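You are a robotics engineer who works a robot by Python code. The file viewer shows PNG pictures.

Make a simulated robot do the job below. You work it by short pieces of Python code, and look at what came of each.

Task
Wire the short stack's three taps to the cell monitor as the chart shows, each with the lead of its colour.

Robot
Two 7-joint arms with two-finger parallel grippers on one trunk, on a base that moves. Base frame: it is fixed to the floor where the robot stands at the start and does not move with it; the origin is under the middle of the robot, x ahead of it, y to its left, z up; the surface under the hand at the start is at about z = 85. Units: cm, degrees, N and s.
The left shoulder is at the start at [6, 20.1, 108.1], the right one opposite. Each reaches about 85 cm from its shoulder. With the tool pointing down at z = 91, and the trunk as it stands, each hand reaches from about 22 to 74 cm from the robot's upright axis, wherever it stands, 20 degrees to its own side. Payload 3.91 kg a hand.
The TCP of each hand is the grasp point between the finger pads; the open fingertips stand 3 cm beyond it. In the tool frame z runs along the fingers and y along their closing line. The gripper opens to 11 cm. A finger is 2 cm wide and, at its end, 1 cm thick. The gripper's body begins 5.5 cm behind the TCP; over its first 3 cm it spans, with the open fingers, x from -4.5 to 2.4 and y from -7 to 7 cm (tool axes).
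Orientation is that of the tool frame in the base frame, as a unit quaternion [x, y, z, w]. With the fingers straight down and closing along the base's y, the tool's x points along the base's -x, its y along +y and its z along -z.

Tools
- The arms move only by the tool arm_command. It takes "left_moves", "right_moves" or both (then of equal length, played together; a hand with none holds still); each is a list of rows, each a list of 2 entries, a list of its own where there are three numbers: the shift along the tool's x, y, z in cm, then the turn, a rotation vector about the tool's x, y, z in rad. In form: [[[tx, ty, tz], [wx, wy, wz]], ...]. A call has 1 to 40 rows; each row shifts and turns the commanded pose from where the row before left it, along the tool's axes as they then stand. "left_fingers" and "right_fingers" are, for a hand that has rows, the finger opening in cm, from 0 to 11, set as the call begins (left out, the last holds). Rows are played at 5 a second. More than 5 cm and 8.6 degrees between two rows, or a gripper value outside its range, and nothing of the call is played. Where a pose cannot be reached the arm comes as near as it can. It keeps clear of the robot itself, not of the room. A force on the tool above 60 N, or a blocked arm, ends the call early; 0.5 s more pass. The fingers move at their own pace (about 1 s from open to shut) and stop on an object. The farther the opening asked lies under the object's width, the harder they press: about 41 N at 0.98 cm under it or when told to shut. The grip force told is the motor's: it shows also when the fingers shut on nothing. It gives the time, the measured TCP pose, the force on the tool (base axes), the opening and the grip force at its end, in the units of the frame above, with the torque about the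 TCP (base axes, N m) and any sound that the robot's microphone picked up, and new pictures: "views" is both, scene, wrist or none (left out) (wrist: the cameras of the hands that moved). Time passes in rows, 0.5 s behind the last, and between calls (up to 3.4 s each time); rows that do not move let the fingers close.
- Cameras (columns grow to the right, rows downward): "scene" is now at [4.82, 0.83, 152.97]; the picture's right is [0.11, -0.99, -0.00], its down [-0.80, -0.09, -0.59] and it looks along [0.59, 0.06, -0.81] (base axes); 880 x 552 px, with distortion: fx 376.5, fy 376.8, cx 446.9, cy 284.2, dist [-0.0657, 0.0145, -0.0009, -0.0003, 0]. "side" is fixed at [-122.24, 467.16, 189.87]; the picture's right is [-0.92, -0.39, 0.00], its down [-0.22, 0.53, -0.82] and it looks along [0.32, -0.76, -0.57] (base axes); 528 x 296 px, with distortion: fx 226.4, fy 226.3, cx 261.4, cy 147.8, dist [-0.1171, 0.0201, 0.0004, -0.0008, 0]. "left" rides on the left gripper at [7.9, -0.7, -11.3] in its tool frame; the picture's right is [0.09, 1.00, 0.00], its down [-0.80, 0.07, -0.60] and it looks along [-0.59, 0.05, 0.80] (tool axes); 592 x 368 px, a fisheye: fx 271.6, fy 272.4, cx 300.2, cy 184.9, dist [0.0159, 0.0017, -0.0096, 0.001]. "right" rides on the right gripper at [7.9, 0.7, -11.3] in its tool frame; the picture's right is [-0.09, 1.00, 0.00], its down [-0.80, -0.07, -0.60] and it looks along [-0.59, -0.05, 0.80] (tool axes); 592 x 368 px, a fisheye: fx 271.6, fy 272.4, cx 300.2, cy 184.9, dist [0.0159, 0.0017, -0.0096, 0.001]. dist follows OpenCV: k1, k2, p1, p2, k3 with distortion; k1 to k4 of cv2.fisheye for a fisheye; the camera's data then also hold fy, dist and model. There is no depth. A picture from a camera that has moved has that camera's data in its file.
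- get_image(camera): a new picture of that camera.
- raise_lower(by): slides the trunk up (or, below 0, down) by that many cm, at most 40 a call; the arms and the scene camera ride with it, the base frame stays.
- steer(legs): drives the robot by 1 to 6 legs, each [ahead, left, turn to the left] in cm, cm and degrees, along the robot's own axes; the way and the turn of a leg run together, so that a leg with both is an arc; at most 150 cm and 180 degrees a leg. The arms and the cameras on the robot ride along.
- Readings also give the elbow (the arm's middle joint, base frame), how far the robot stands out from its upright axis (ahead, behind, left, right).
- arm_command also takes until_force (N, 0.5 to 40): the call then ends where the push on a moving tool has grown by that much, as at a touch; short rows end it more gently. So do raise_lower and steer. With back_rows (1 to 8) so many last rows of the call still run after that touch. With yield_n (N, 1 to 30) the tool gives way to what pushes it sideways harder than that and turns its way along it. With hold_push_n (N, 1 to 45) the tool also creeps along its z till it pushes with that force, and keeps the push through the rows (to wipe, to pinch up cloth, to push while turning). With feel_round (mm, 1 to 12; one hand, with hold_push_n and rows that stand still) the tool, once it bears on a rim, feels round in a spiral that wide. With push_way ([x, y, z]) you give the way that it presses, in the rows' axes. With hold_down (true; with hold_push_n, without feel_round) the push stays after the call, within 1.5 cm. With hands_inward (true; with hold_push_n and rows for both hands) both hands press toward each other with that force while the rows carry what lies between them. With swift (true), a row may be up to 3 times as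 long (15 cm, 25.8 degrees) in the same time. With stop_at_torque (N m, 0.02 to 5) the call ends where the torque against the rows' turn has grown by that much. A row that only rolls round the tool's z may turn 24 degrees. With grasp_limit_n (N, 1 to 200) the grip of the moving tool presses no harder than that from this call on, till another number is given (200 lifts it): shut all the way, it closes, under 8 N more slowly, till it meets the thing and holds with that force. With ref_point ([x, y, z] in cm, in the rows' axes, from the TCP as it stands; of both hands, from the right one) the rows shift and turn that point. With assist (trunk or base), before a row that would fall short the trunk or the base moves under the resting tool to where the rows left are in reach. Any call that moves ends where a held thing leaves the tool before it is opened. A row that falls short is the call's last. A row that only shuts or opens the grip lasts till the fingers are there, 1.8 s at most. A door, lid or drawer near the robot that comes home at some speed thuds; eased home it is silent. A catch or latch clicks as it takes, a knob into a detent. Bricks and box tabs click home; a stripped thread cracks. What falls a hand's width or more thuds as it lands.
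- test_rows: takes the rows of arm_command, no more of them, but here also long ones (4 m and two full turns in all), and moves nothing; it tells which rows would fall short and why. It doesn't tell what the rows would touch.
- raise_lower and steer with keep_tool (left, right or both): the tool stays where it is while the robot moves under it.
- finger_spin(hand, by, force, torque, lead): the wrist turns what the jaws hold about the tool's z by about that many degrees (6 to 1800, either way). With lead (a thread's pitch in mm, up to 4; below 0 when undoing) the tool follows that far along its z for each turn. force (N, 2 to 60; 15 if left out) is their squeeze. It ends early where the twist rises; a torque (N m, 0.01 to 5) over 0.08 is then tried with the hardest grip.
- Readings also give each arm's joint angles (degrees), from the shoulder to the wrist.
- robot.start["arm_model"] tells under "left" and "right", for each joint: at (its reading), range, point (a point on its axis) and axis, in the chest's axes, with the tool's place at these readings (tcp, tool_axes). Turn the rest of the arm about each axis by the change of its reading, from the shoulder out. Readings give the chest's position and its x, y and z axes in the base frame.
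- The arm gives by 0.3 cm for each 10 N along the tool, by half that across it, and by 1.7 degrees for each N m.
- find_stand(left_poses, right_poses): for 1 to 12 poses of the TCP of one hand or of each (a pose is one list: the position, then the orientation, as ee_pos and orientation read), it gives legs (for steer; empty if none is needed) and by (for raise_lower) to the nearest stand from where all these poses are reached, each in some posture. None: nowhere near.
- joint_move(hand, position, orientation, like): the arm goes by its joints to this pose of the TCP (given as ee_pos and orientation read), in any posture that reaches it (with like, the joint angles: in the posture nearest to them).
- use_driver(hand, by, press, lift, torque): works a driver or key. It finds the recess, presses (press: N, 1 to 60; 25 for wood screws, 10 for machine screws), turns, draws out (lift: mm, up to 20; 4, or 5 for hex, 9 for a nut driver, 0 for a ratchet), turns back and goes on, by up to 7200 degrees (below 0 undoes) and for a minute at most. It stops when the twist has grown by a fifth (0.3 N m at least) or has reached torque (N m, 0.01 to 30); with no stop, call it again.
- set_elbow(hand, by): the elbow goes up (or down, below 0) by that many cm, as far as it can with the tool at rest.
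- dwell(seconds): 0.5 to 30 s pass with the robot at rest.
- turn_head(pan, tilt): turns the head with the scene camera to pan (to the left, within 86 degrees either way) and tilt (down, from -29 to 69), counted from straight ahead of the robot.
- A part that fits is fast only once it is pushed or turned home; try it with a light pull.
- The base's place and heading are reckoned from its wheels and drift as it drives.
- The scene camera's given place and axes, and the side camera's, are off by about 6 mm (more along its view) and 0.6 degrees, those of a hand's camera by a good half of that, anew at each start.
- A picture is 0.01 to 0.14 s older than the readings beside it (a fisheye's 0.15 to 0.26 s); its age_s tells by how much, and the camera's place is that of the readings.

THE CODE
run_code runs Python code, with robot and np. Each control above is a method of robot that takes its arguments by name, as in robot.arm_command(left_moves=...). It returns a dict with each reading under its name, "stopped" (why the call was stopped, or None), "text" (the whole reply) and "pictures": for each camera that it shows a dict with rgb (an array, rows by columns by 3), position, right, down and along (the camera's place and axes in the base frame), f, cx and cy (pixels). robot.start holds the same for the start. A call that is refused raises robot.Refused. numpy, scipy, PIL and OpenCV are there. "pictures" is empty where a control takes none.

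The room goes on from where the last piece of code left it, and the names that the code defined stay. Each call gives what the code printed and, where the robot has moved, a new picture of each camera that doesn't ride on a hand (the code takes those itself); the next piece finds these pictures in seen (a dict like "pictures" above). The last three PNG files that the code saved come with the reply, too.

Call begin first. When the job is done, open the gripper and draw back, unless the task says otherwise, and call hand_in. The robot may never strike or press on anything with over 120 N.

Request:
begin()

```text
The code runs in /workdir/runs/start0.
clock: 0.0
left_ee_pos: [33.79, 16.8, 122.86]
left_orientation: [0.0, 1.0, 0.0, 0.0]
left_contact_force: [0.7, 0.0, -0.3]
left_moment: [-0.03, -0.01, -0.01]
left_grip_width: 11.0
left_grip_force: 0.0
left_joint angles: [-24.4, 0.7, 4.6, 92.5, -17.6, 96.5, 28.5]
left_elbow: [6.38, 31.83, 140.18]
right_ee_pos: [40.81, -17.97, 116.8]
right_orientation: [0.0, 1.0, 0.0, -0.001]
right_contact_force: [-0.3, -0.6, 1.2]
right_moment: [0.0, 0.0, 0.01]
right_grip_width: 11.01
right_grip_force: 0.0
right_joint angles: [-8.5, 10.7, 12.7, 91.4, -21.0, 86.0, 24.2]
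right_elbow: [12.29, -30.94, 139.35]
trunk travel left (down, up): [-52.5, 6.5]
robot x, y, heading: [0.26, 0.03, -0.1]
stands out: [45.7, 28.7, 39.1, 38.0]
chest position: [0.08, -0.05, 108.04]
chest axes: [[1.0, 0.0, -0.0012], [0.0, 1.0, 0.0], [0.0012, 0.0, 1.0]]
head pan, tilt: [6.2, 53.8]
at 0 s; pictures: scene, side
```

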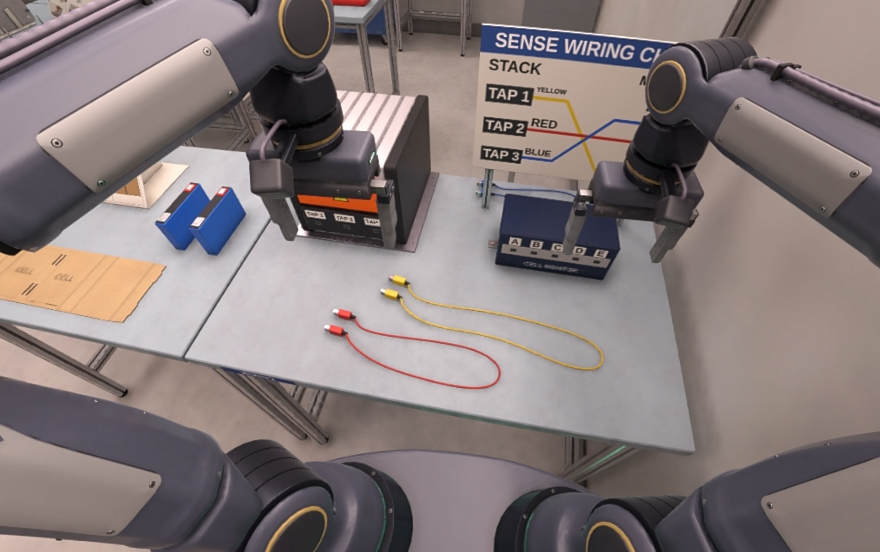

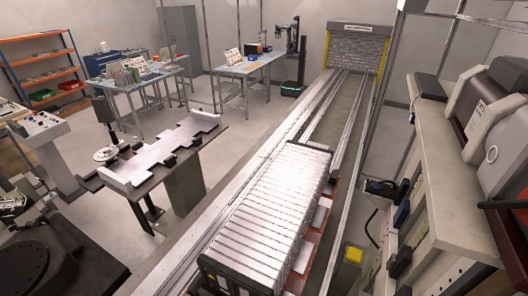

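```python
import numpy as np, cv2, json
from PIL import Image
print(robot.start.keys())
print({k:(v if k!='rgb' else v.shape) for k,v in robot.start['pictures']['scene'].items()})
print(robot.start['arm_model'])
for c in ['left','right']:
    r=robot.get_image(camera=c)
    p=r['pictures'][c]
    print({k:(v if k!='rgb' else v.shape) for k,v in p.items()})
    Image.fromarray(p['rgb']).resize((1184,736),Image.LANCZOS).save(f'{c}.png')
p=robot.start['pictures']['scene']
Image.fromarray(p['rgb'][0:420,260:720]).resize((1380,1260),Image.LANCZOS).save('s.png')
```

```text
dict_keys(['stopped', 'text', 'clock', 'left_ee_pos', 'left_orientation', 'left_contact_force', 'left_moment', 'left_grip_width', 'left_grip_force', 'left_joint angles', 'left_elbow', 'right_ee_pos', 'right_orientation', 'right_contact_force', 'right_moment', 'right_grip_width', 'right_grip_force', 'right_joint angles', 'right_elbow', 'trunk travel left (down, up)', 'robot x, y, heading', 'stands out', 'chest position', 'chest axes', 'head pan, tilt', 'pictures', 'arm_model'])
{'position': array([  4.82,   0.83, 152.97]), 'right': array([ 1.083e-01, -9.941e-01, -1.000e-04]), 'down': array([-0.8029, -0.0874, -0.5897]), 'along': array([ 0.5862,  0.0639, -0.8076]), 'f': 376.5, 'cx': 446.9, 'cy': 284.2, 'fy': 376.8, 'dist': array([-0.0657,  0.0145, -0.0009, -0.0003,  0.    ]), 'model': 'radial', 'age_s': 0.117, 'rgb': (552, 880, 3)}
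{'left': {'at': [-24.38, 0.73, 4.6, 92.49, -17.64, 96.49, 28.48], 'range': [[-129.0, 129.0], [-84.0, 118.0], [-147.0, 147.0], [2.0, 152.0], [-164.0, 164.0], [-115.0, 115.0], [-172.0, 172.0]], 'point': [[5.89, 14.62, -15.09], [5.87, 20.14, 0.03], [5.97, 23.57, 9.57], [6.22, 31.56, 31.84], [14.94, 26.83, 32.98], [33.47, 16.78, 35.4], [33.48, 16.78, 28.4]], 'axis': [[-0.0011, 0.3429, 0.9394], [0.4131, 0.8556, -0.3118], [-0.0104, -0.3379, -0.9411], [0.4849, 0.8214, -0.3003], [-0.8732, 0.4737, -0.1142], [0.4768, 0.879, 0.0007], [-0.0014, -0.0001, 1.0]], 'slides': [False, False, False, False, False, False, False], 'tcp': [33.5, 16.78, 14.9], 'tool_axes': [[-1.0, 0.0, -0.0014], [0.0, 1.0, 0.0001], [0.0014, 0.0001, -1.0]]}, 'right': {'at': [-8.55, 10.73, 12.67, 91.38, -21.03, 85.97, 24.16], 'range': [[-129.0, 129.0], [-84.0, 118.0], [-147.0, 147.0], [2.0, 152.0], [-164.0, 164.0], [-115.0, 115.0], [-172.0, 172.0]], 'point': [[5.89, -14.62, -15.09], [5.87, -20.14, 0.03], [7.72, -23.29, 9.49], [12.05, -30.65, 31.55], [21.15, -26.58, 30.87], [40.47, -17.94, 29.41], [40.48, -17.94, 22.41]], 'axis': [[0.0011, 0.3429, -0.9394], [-0.1491, 0.9289, 0.3389], [0.183, -0.3109, 0.9327], [-0.3586, 0.8622, 0.3578], [0.9107, 0.4073, -0.0688], [-0.4083, 0.9129, -0.0003], [0.0015, 0.0004, -1.0]], 'slides': [False, False, False, False, False, False, False], 'tcp': [40.5, -17.93, 8.91], 'tool_axes': [[-1.0, 0.001, -0.0015], [0.001, 1.0, 0.0004], [0.0015, 0.0004, -1.0]]}}
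{'position': array([ 25.91,  16.02, 134.24]), 'right': array([-8.730e-02,  9.962e-01, -1.000e-04]), 'down': array([0.8018, 0.0702, 0.5935]), 'along': array([ 0.5912,  0.0517, -0.8049]), 'f': 271.6, 'cx': 300.2, 'cy': 184.9, 'fy': 272.4, 'dist': array([ 0.0159,  0.0017, -0.0096,  0.001 ]), 'model': 'fisheye', 'age_s': 0.206, 'rgb': (368, 592, 3)}
{'position': array([ 32.98, -17.23, 128.15]), 'right': array([0.0868, 0.9962, 0.002 ]), 'down': array([ 0.8017, -0.0711,  0.5934]), 'along': array([ 0.5913, -0.0498, -0.8049]), 'f': 271.6, 'cx': 300.2, 'cy': 184.9, 'fy': 272.4, 'dist': array([ 0.0159,  0.0017, -0.0096,  0.001 ]), 'model': 'fisheye', 'age_s': 0.205, 'rgb': (368, 592, 3)}
at 0 s; pictures: left.png, right.png, s.png
```

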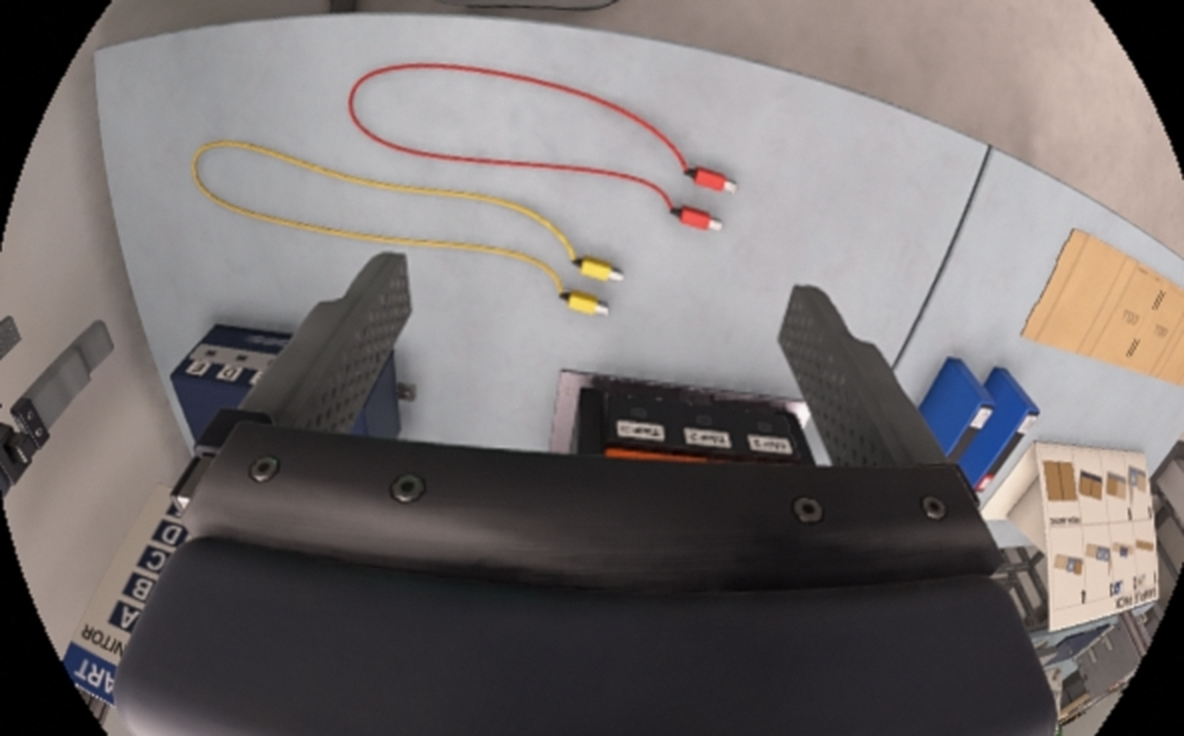

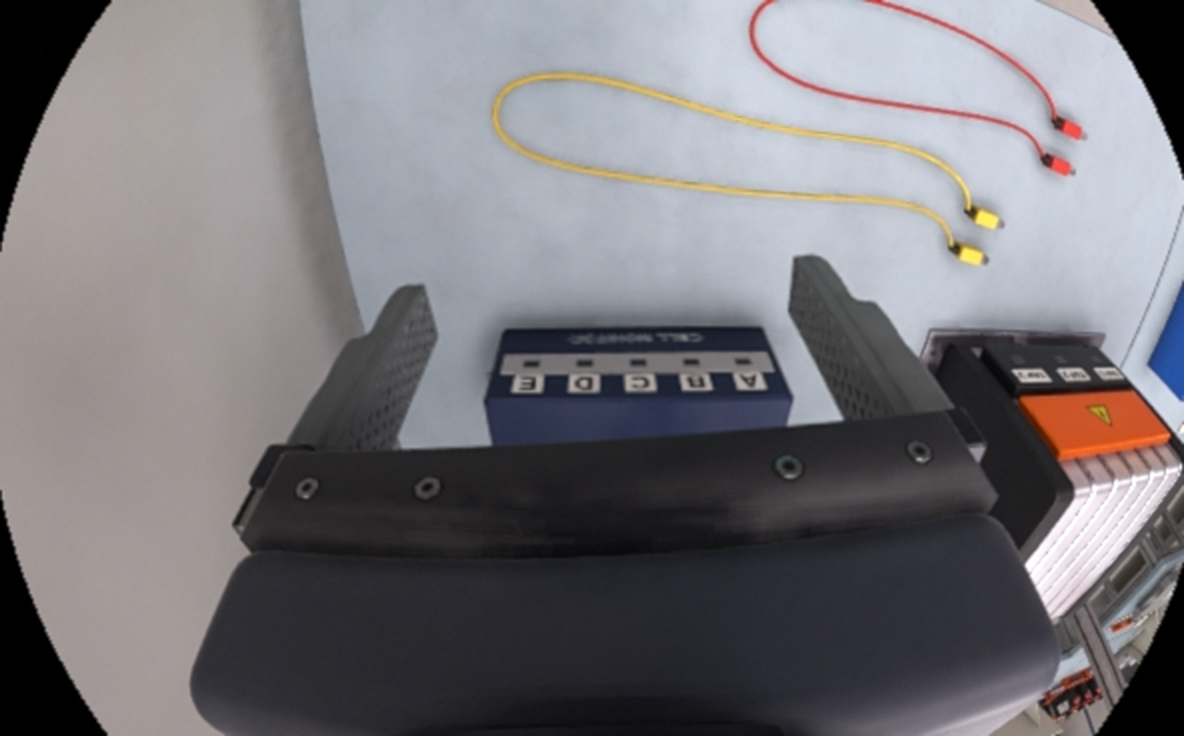

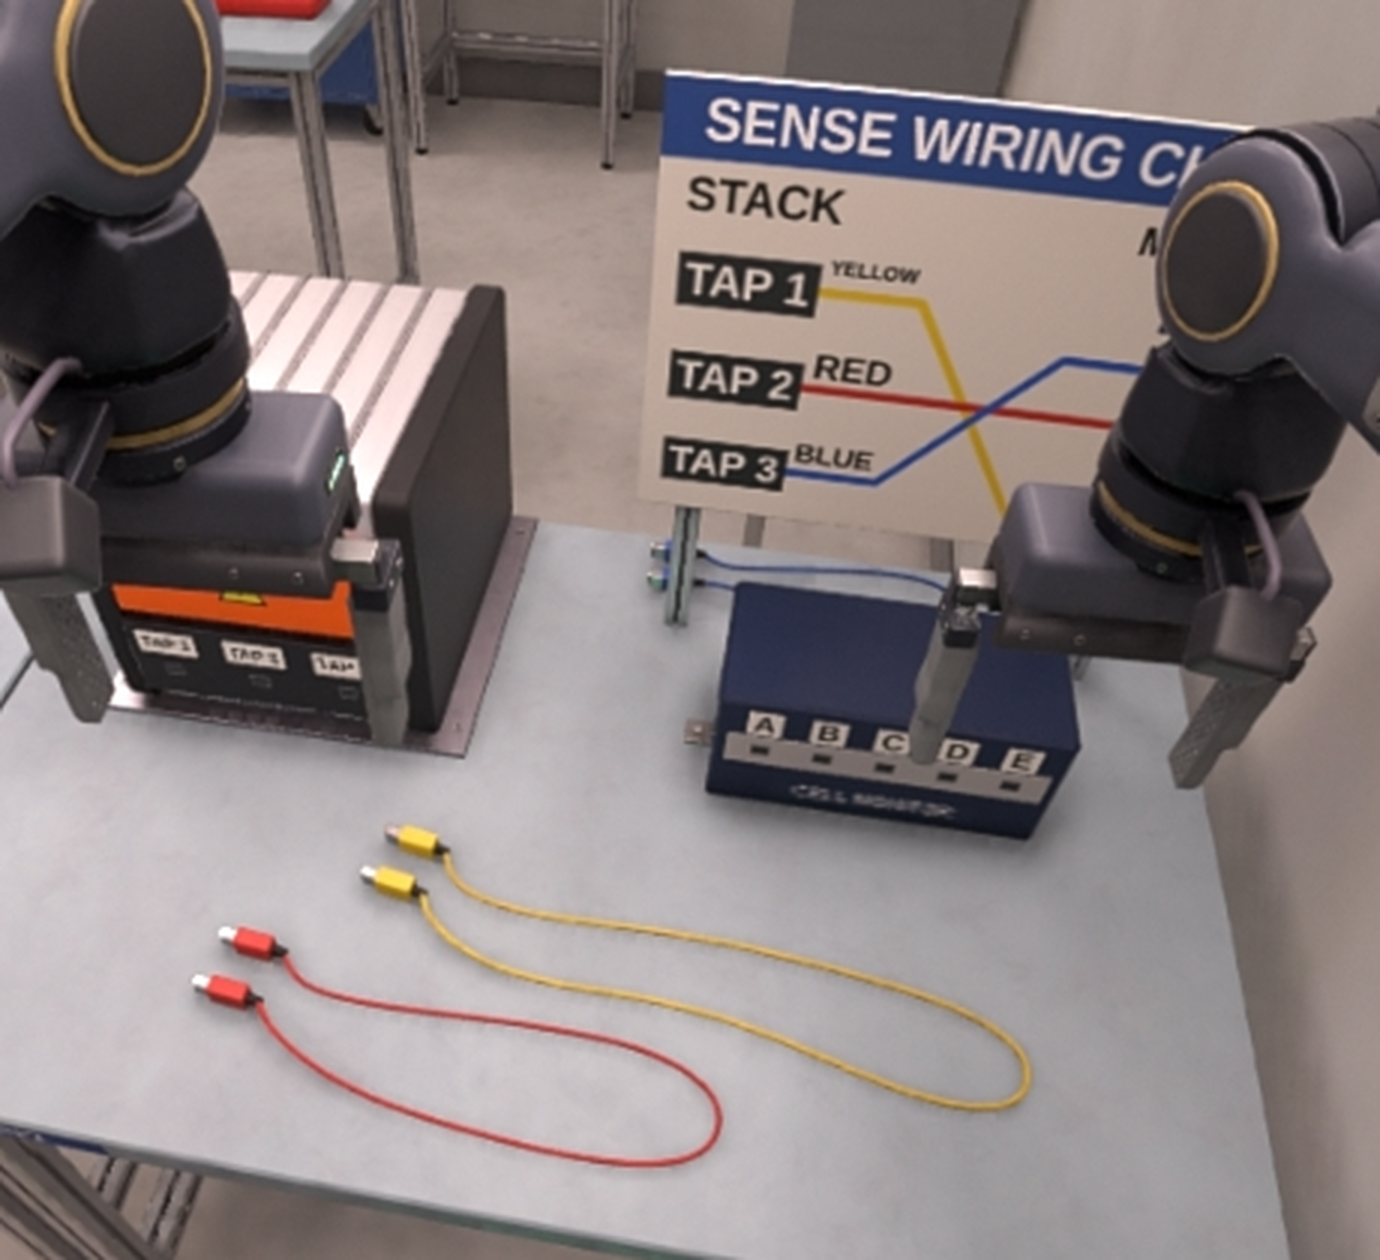

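```python
from scipy.spatial.transform import Rotation as Rot
np.set_printoptions(precision=2,suppress=True,linewidth=150)
S={'last':robot.start}
def upd(r):
    if 'left_ee_pos' in r: S['last']=r
    return r
def pose(h,r=None):
    r=r or S['last']
    return np.array(r[h+'_ee_pos'],float), Rot.from_quat(r[h+'_orientation']).as_matrix()
def ray(p,u,v):
    K=np.array([[p['f'],0,p['cx']],[0,p.get('fy',p['f']),p['cy']],[0,0,1.]])
    pt=np.array([[[u,v]]],float)
    if p['model']=='fisheye':
        n=cv2.fisheye.undistortPoints(pt,K,np.array(p['dist'],float))[0,0]
    else:
        n=cv2.undistortPoints(pt,K,np.array(p['dist'],float))[0,0]
    d=n[0]*np.array(p['right'])+n[1]*np.array(p['down'])+np.array(p['along'])
    return np.array(p['position'],float), d/np.linalg.norm(d)
def onz(p,u,v,z):
    o,d=ray(p,u,v); return o+d*(z-o[2])/d[2]
def onplane(p,u,v,p0,n):
    o,d=ray(p,u,v); return o+d*np.dot(np.array(p0)-o,n)/np.dot(d,n)
def proj(p,P):
    P=np.atleast_2d(np.array(P,float))-np.array(p['position'])
    c=np.stack([P@p['right'],P@p['down'],P@p['along']],1)
    K=np.array([[p['f'],0,p['cx']],[0,p.get('fy',p['f']),p['cy']],[0,0,1.]])
    if p['model']=='fisheye':
        r=np.hypot(c[:,0],c[:,1]); th=np.arctan2(r,c[:,2]); k=p['dist']
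        td=th*(1+k[0]*th**2+k[1]*th**4+k[2]*th**6+k[3]*th**8)
        return np.stack([K[0,0]*td*c[:,0]/r+K[0,2],K[1,1]*td*c[:,1]/r+K[1,2]],1)
    return cv2.projectPoints(c,np.zeros(3),np.zeros(3),K,np.array(p['dist'],float))[0][:,0]
def tri(obs):
    A=np.zeros((3,3));b=np.zeros(3)
    for p,u,v in obs:
        o,d=ray(p,u,v); M=np.eye(3)-np.outer(d,d); A+=M;b+=M@o
    X=np.linalg.solve(A,b)
    return X,[np.linalg.norm(np.cross(X-ray(p,u,v)[0],ray(p,u,v)[1])) for p,u,v in obs]
def crop(p,box,s,name,grid=True,pts=None,step=None,gamma=1.0):
    x0,y0,x1,y1=box
    a=p['rgb'][y0:y1,x0:x1]
    if gamma!=1: a=(255*(a/255.)**gamma).astype(np.uint8)
    im=cv2.resize(a,None,fx=s,fy=s,interpolation=cv2.INTER_CUBIC)
    im=np.ascontiguousarray(im)
    if grid:
        st=step or (10 if s>=6 else 20 if s>=3 else 50)
        for x in range((x0//st+1)*st,x1,st):
            X=int((x-x0+.5)*s); cv2.line(im,(X,0),(X,8),(0,255,0),1); cv2.putText(im,str(x),(X-12,20),0,0.4,(0,255,0),1)
        for y in range((y0//st+1)*st,y1,st):
            Y=int((y-y0+.5)*s); cv2.line(im,(0,Y),(8,Y),(0,255,0),1); cv2.putText(im,str(y),(10,Y+4),0,0.4,(0,255,0),1)
    if pts is not None:
        for u,v in pts:
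            cv2.drawMarker(im,(int(round((u-x0+.5)*s)),int(round((v-y0+.5)*s))),(255,0,255),cv2.MARKER_CROSS,9,1)
    Image.fromarray(im).save(name)
def rows_to(P0,R0,P1,R1,step=4.0,dstep=7.0,n=None):
    rv=Rot.from_matrix(R0.T@R1).as_rotvec()
    N=n or int(max(1,np.ceil(np.linalg.norm(P1-P0)/step),np.ceil(np.degrees(np.linalg.norm(rv))/dstep)))
    rows=[];R=R0.copy()
    for i in range(N):
        rows.append([(R.T@((P1-P0)/N)).tolist(),(rv/N).tolist()])
        R=R@Rot.from_rotvec(rv/N).as_matrix()
    return rows
def show(r,h):
    print(h,'pos',r[h+'_ee_pos'],'q',r[h+'_orientation'],'F',r[h+'_contact_force'],'M',r[h+'_moment'],'w',r[h+'_grip_width'],'gf',r[h+'_grip_force'],'stopped',r['stopped'],'t',r['clock'])
p=robot.start['pictures']['scene']
for n,uv in dict(tblL=(185,358),tblR=(694,451),y1=(398,280),y2=(390,294),r1=(343,314),r2=(335,330),monL=(496,264),monR=(604,279),stackR=(415,252),blue1=(480,184),blue2=(479,193),leg=(485,207),back=(440,174)).items():
    print(n,onz(p,*uv,85))
```

```text
tblL [30.15 56.58 85.  ]
tblR [ 23.06 -40.45  85.  ]
y1 [54.13 17.3  85.  ]
y2 [50.15 18.35 85.  ]
r1 [43.98 27.3  85.  ]
r2 [40.01 27.92 85.  ]
monL [61.18 -4.53 85.  ]
monR [ 59.48 -29.31  85.  ]
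stackR [62.78 14.8  85.  ]
blue1 [89.53  0.77 85.  ]
blue2 [85.7   0.83 85.  ]
leg [80.29 -1.06 85.  ]
back [92.71 12.39 85.  ]
at 0 s; pictures: none, as the robot has not moved
```

```python
def go(h,P1,R1=None,fingers=None,step=4.0,dstep=7.0,n=None,test=False,hold=0,**kw):
    P0,R0=CMD[h]
    R1=R0 if R1 is None else R1
    P1=np.array(P1,float)
    rows=rows_to(P0,R0,P1,R1,step,dstep,n)+[[[0,0,0],[0,0,0]]]*hold
    if test:
        return robot.test_rows(**{h+'_moves':rows})
    r=None
    while rows:
        a={h+'_moves':rows[:40]}; rows=rows[40:]
        if fingers is not None: a[h+'_fingers']=fingers
        r=upd(robot.arm_command(**a,**kw))
        if r['stopped']: break
    if r['stopped']: CMD[h]=pose(h,r)
    else: CMD[h]=(P1,R1)
    return r
CMD={h:pose(h) for h in ['left','right']}
print(go('right',[28,-24,110],test=True)['text'])
print(go('left',[30,38,118],test=True)['text'])
r=go('right',[28,-24,110]); show(r,'right')
r=go('left',[30,38,118]); show(r,'left')
print(r['text'])
r=upd(robot.turn_head(pan=-8,tilt=42))
p=r['pictures']['scene']; P1=p
crop(p,(300,60,700,360),3,'s.png')
```

```text
every row is in reach
every row is in reach
right pos [27.8, -24.04, 110.02] q [-0.001, 1.0, 0.0, -0.001] F [-0.5, 0.2, -0.4] M [-0.01, 0.01, -0.02] w 11.01 gf 0.0 stopped None t 1.9
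left pos [29.93, 37.86, 118.13] q [0.0, 1.0, -0.001, 0.0] F [0.2, 0.6, 0.3] M [0.03, -0.04, -0.02] w 11.0 gf 0.0 stopped None t 3.7
clock: 3.7
left_ee_pos: [29.93, 37.86, 118.13]
left_orientation: [0.0, 1.0, -0.001, 0.0]
left_contact_force: [0.2, 0.6, 0.3]
left_moment: [0.03, -0.04, -0.02]
left_grip_width: 11.0
left_grip_force: 0.0
left_joint angles: [-7.9, -11.8, -17.8, 97.9, -23.3, 89.9, -10.3]
left_elbow: [-1.01, 32.3, 138.86]
right_ee_pos: [27.78, -24.02, 110.04]
right_orientation: [0.0, 1.0, 0.0, -0.001]
right_contact_force: [0.5, -0.4, 0.2]
right_moment: [0.02, 0.01, 0.0]
right_grip_width: 11.01
right_grip_force: 0.0
right_joint angles: [-2.6, -12.3, 6.7, 122.2, -19.1, 74.3, 15.1]
right_elbow: [-1.05, -31.96, 139.29]
left joints allow a turn about the tool's z of: [170.0, -190.0]
trunk travel left (down, up): [-52.5, 6.5]
robot x, y, heading: [0.26, 0.03, -0.1]
stands out: [34.4, 28.7, 44.9, 38.4]
chest position: [-0.07, 0.0, 108.01]
chest axes: [[1.0, 0.0, -0.0005], [0.0, 1.0, -0.0001], [0.0005, 0.0001, 1.0]]
head pan, tilt: [6.2, 53.8]
at 5 s; pictures: scene, side, s.png
```

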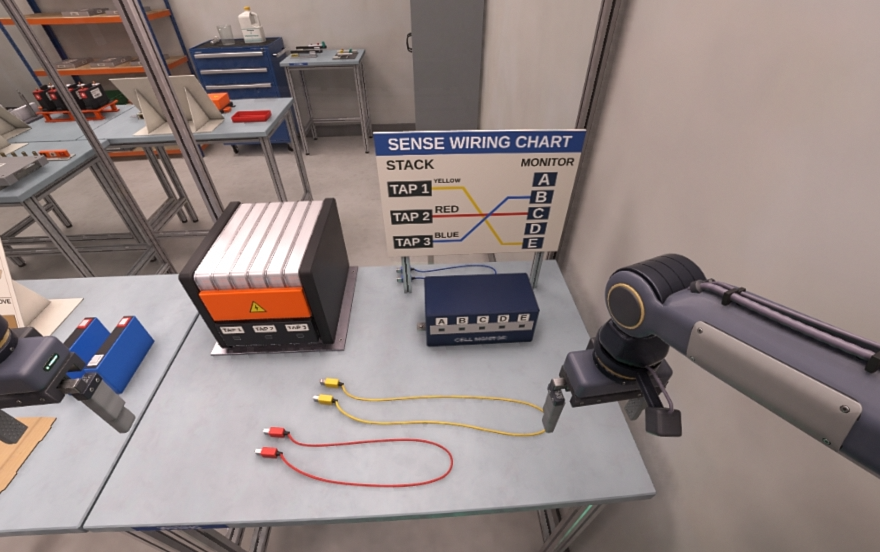

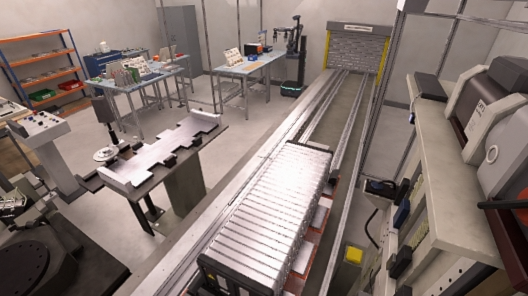

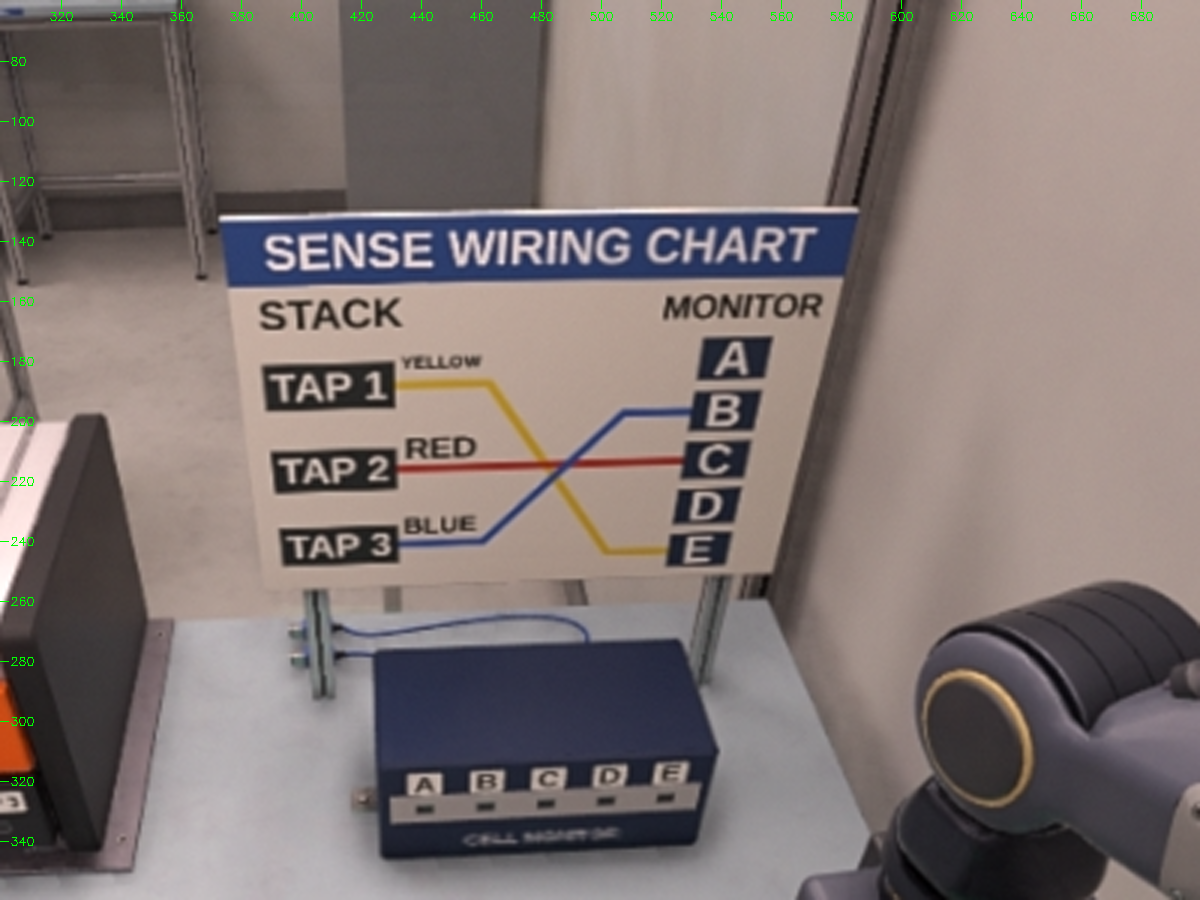

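```python
p=P1
for n,uv in dict(legL=(407,292),legR=(534,288),blue1=(399,270),blue2=(398,280),backR=(555,260),monL=(427,346),monR=(532,341),loop=(480,265)).items():
    print(n,onz(p,*uv,85))
for n,uv in dict(TL=(373,131),TR=(586,129),BL=(388,256),BR=(557,251)).items():
    print(n,onplane(p,*uv,[79.5,0,0],[1,0,0]))
crop(seen['side'],(180,0,360,120),7,'side.png',grid=False)
r=upd(robot.turn_head(pan=35,tilt=30)); P2=r['pictures']['scene']
Image.fromarray(P2['rgb']).resize((1320,828),Image.LANCZOS).save('a.png')
r=upd(robot.turn_head(pan=80,tilt=35)); P3=r['pictures']['scene']
Image.fromarray(P3['rgb']).resize((1320,828),Image.LANCZOS).save('b.png')
r=upd(robot.turn_head(pan=0,tilt=20)); P4=r['pictures']['scene']
```

```text
legL [80.49 -0.76 85.  ]
legR [ 77.27 -35.27  85.  ]
blue1 [90.05  0.97 85.  ]
blue2 [85.73  1.44 85.  ]
backR [ 88.31 -45.35  85.  ]
monL [61.41 -4.27 85.  ]
monR [ 59.4 -29.1  85. ]
loop [ 89.06 -22.61  85.  ]
TL [ 79.5    2.8  128.64]
TR [ 79.5  -40.65 127.11]
BL [79.5   2.98 98.42]
BR [ 79.5  -40.58  95.44]
at 10 s; pictures: scene, side, side.png, a.png, b.png
```

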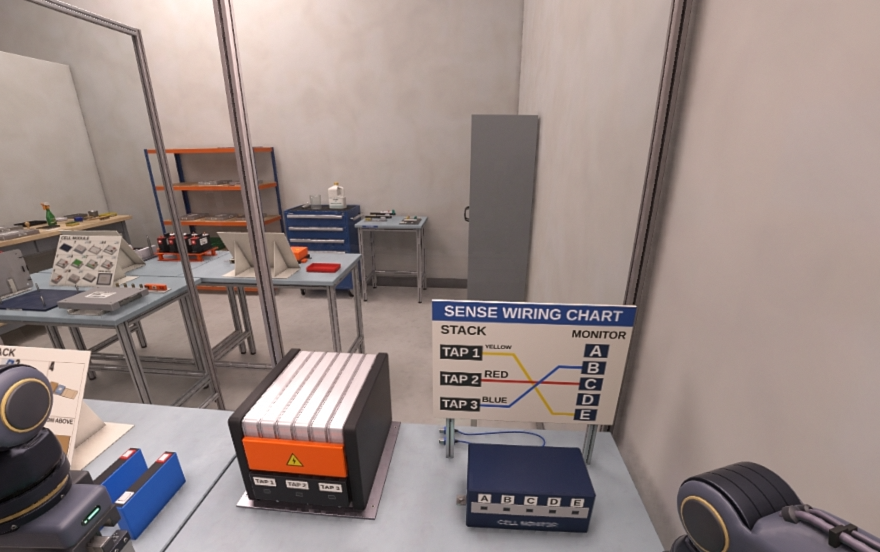

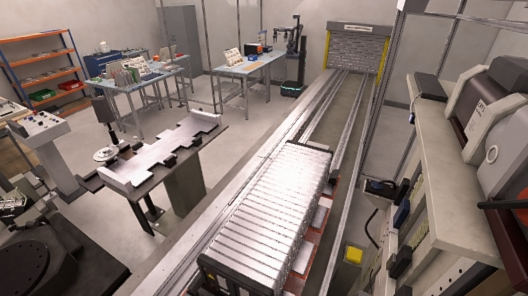

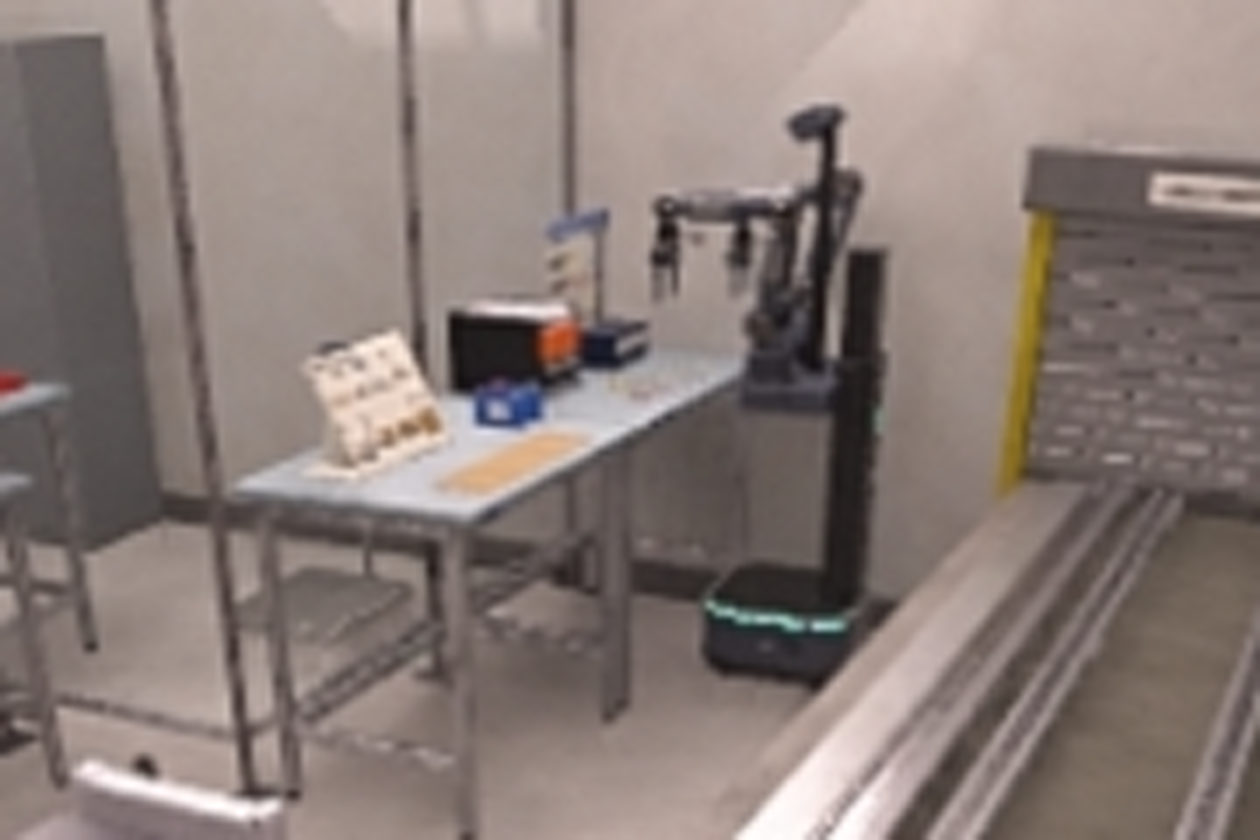

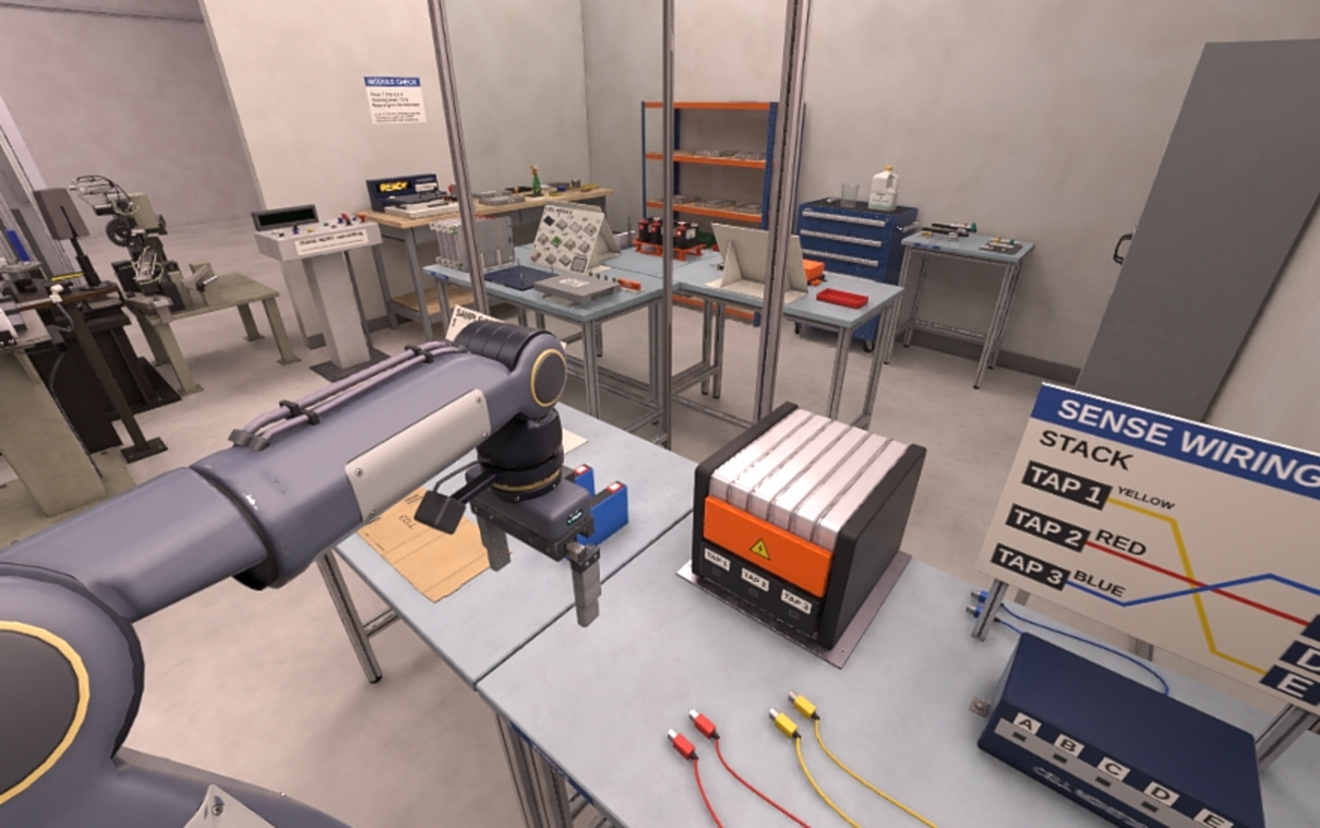

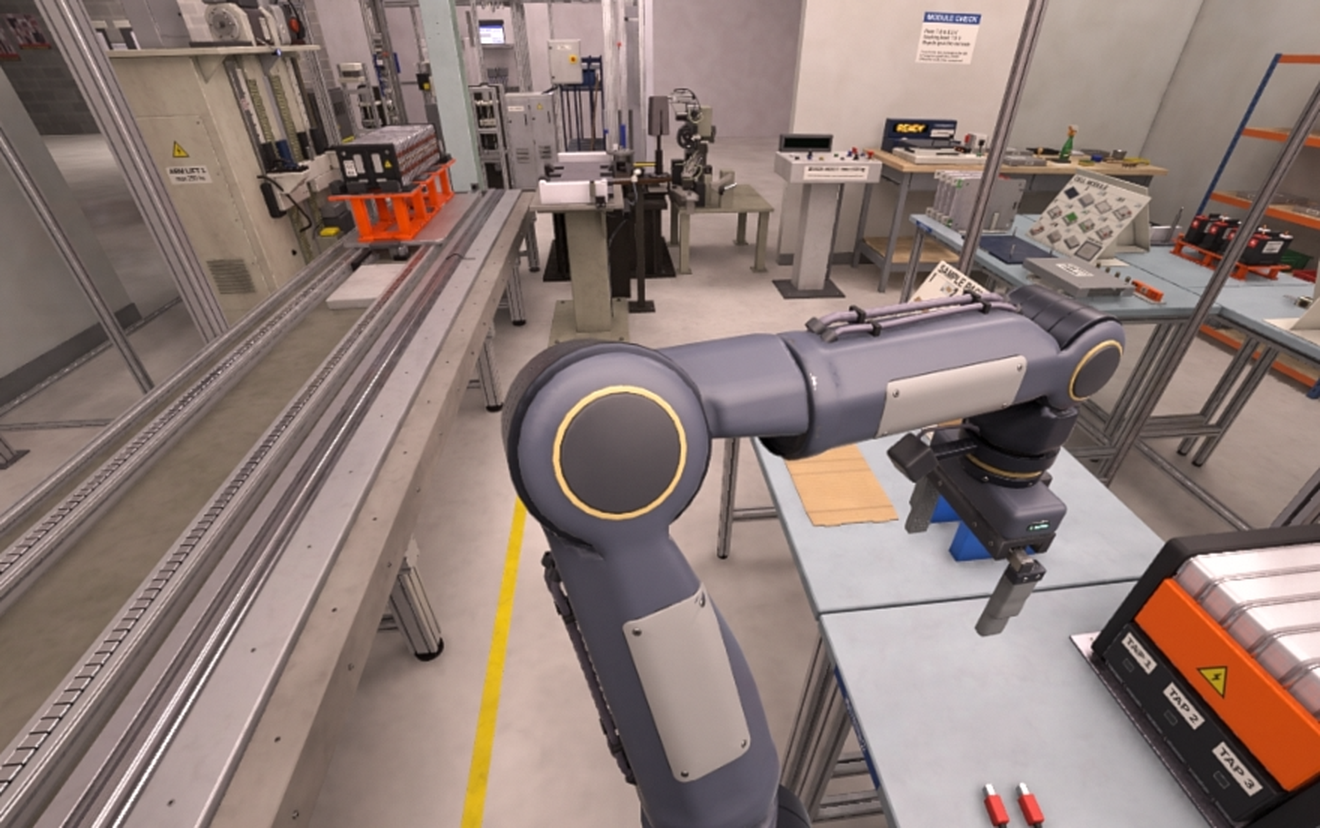

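```python
def RT(yaw,tilt,roll=0):
    y,t=np.radians([yaw,tilt])
    z=np.array([np.sin(t)*np.cos(y),np.sin(t)*np.sin(y),-np.cos(t)]); yy=np.array([-np.sin(y),np.cos(y),0])
    return np.stack([np.cross(yy,z),yy,z],1)@Rot.from_euler('z',roll,degrees=True).as_matrix()
PICS={}
def snap(c,name=None):
    r=robot.get_image(camera=c); p=r['pictures'][c]
    if c in('left','right'): p['pose']=pose(c)
    if name: PICS[name]=p
    return p
def full(p,name,s=2,gamma=1.0):
    h,w=p['rgb'].shape[:2]; crop(p,(0,0,w,h),s,name,gamma=gamma)
r=upd(robot.turn_head(pan=6,tilt=52))
print(go('left',[48,27,95],RT(-4,0),test=True)['text'])
r=go('left',[48,27,95],RT(-4,0),hold=2); show(r,'left')
p=snap('left','L1'); full(p,'a.png')
r=go('left',[55,26,92],RT(-4,30),hold=2); show(r,'left')
p=snap('left','L2'); full(p,'b.png')
```

```text
every row is in reach
left pos [48.16, 26.85, 94.79] q [0.033, 0.999, -0.002, 0.0] F [-0.2, 0.0, 0.4] M [0.01, 0.0, 0.0] w 11.0 gf 0.0 stopped None t 14.3
left pos [54.88, 26.04, 92.07] q [0.034, 0.965, -0.009, 0.258] F [0.4, 0.1, 1.6] M [0.01, -0.02, 0.03] w 11.0 gf 0.0 stopped None t 15.9
at 16 s; pictures: scene, side, a.png, b.png
```

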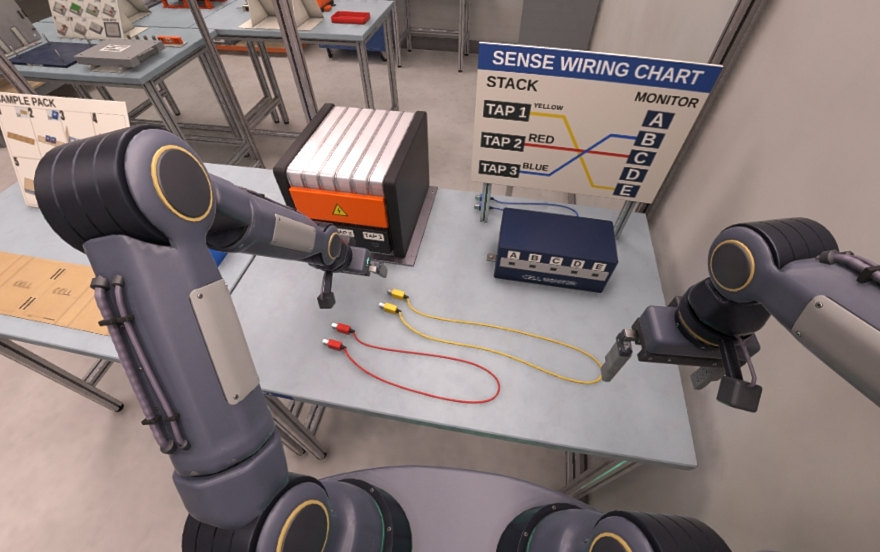

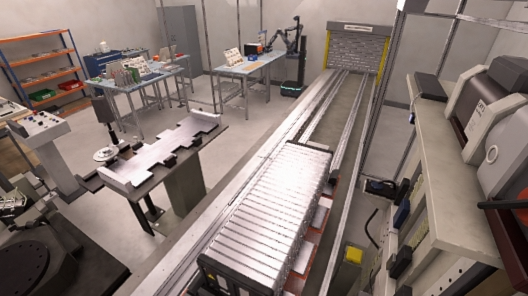

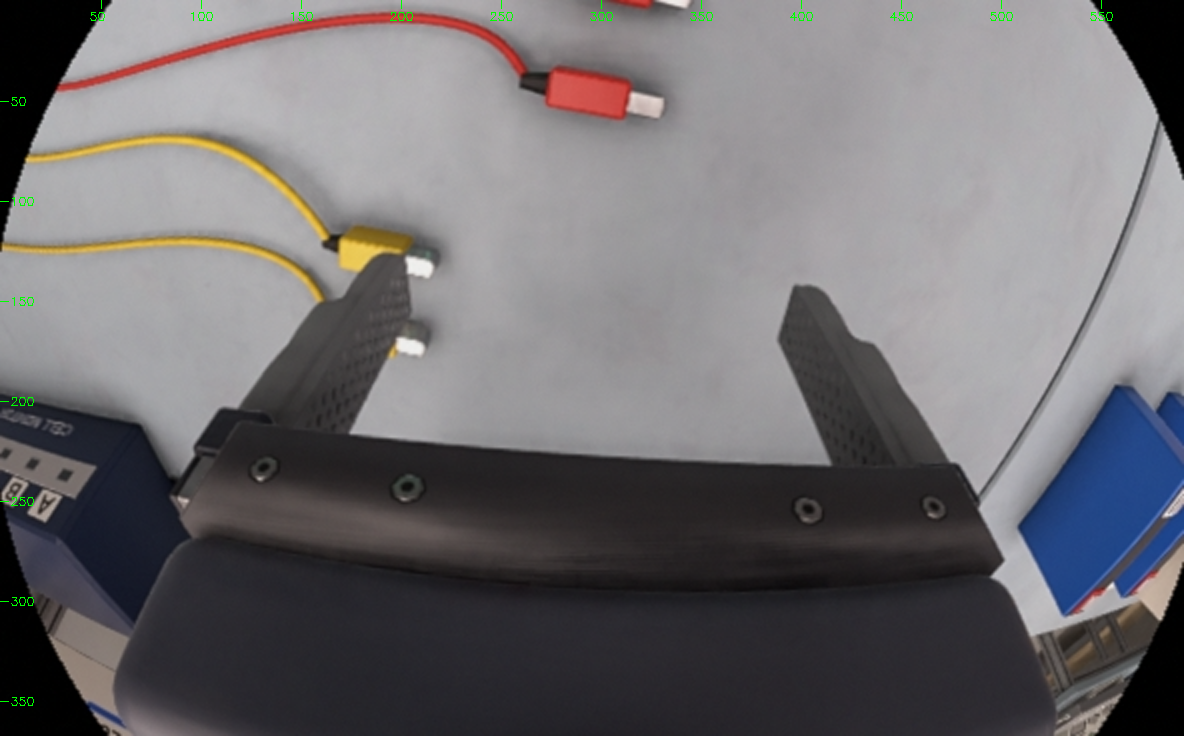

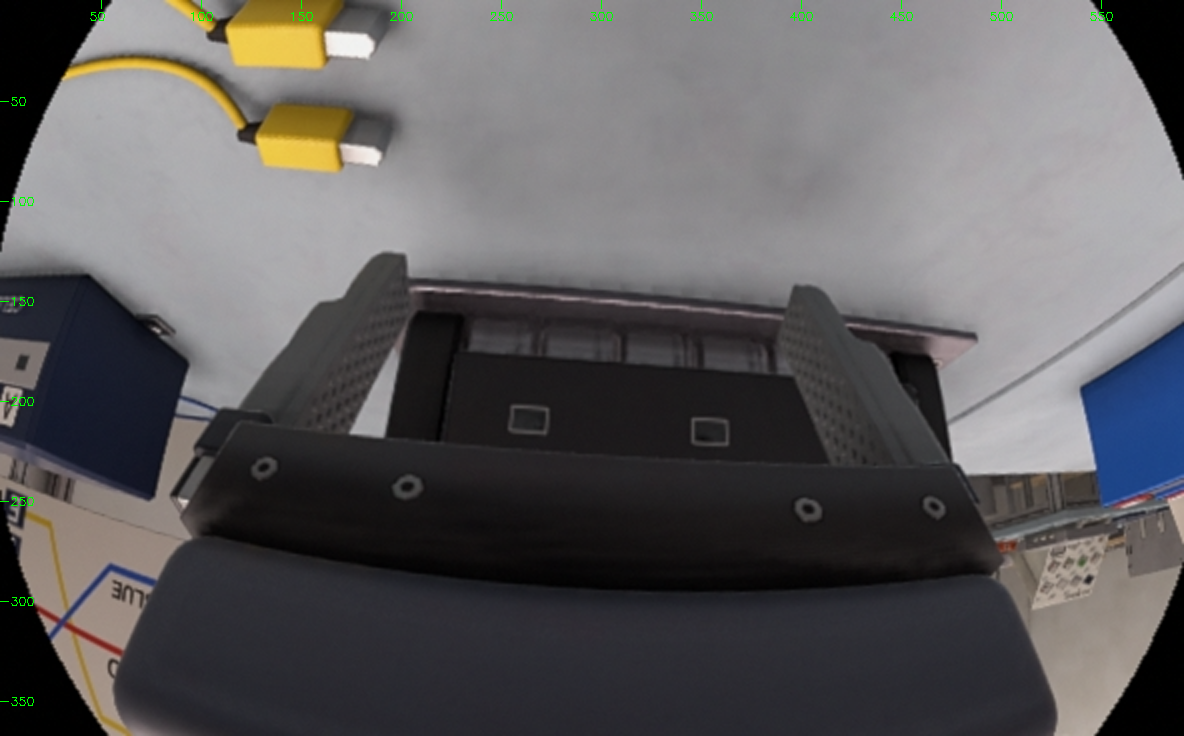

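```python
crop(PICS['L1'],(250,20,345,70),12,'a.png')
crop(PICS['L2'],(95,0,205,95),10,'b.png')
r=go('left',[56,29,96],RT(-4,30),hold=2); show(r,'left')
p=snap('left','L3'); crop(p,(150,100,470,250),4,'c.png',gamma=0.7)
```

```text
left pos [55.89, 28.77, 95.97] q [0.033, 0.966, -0.009, 0.258] F [-0.4, -0.6, 0.3] M [0.02, -0.03, -0.02] w 11.0 gf 0.1 stopped None t 16.8
at 17 s; pictures: scene, side, a.png, b.png, c.png
```

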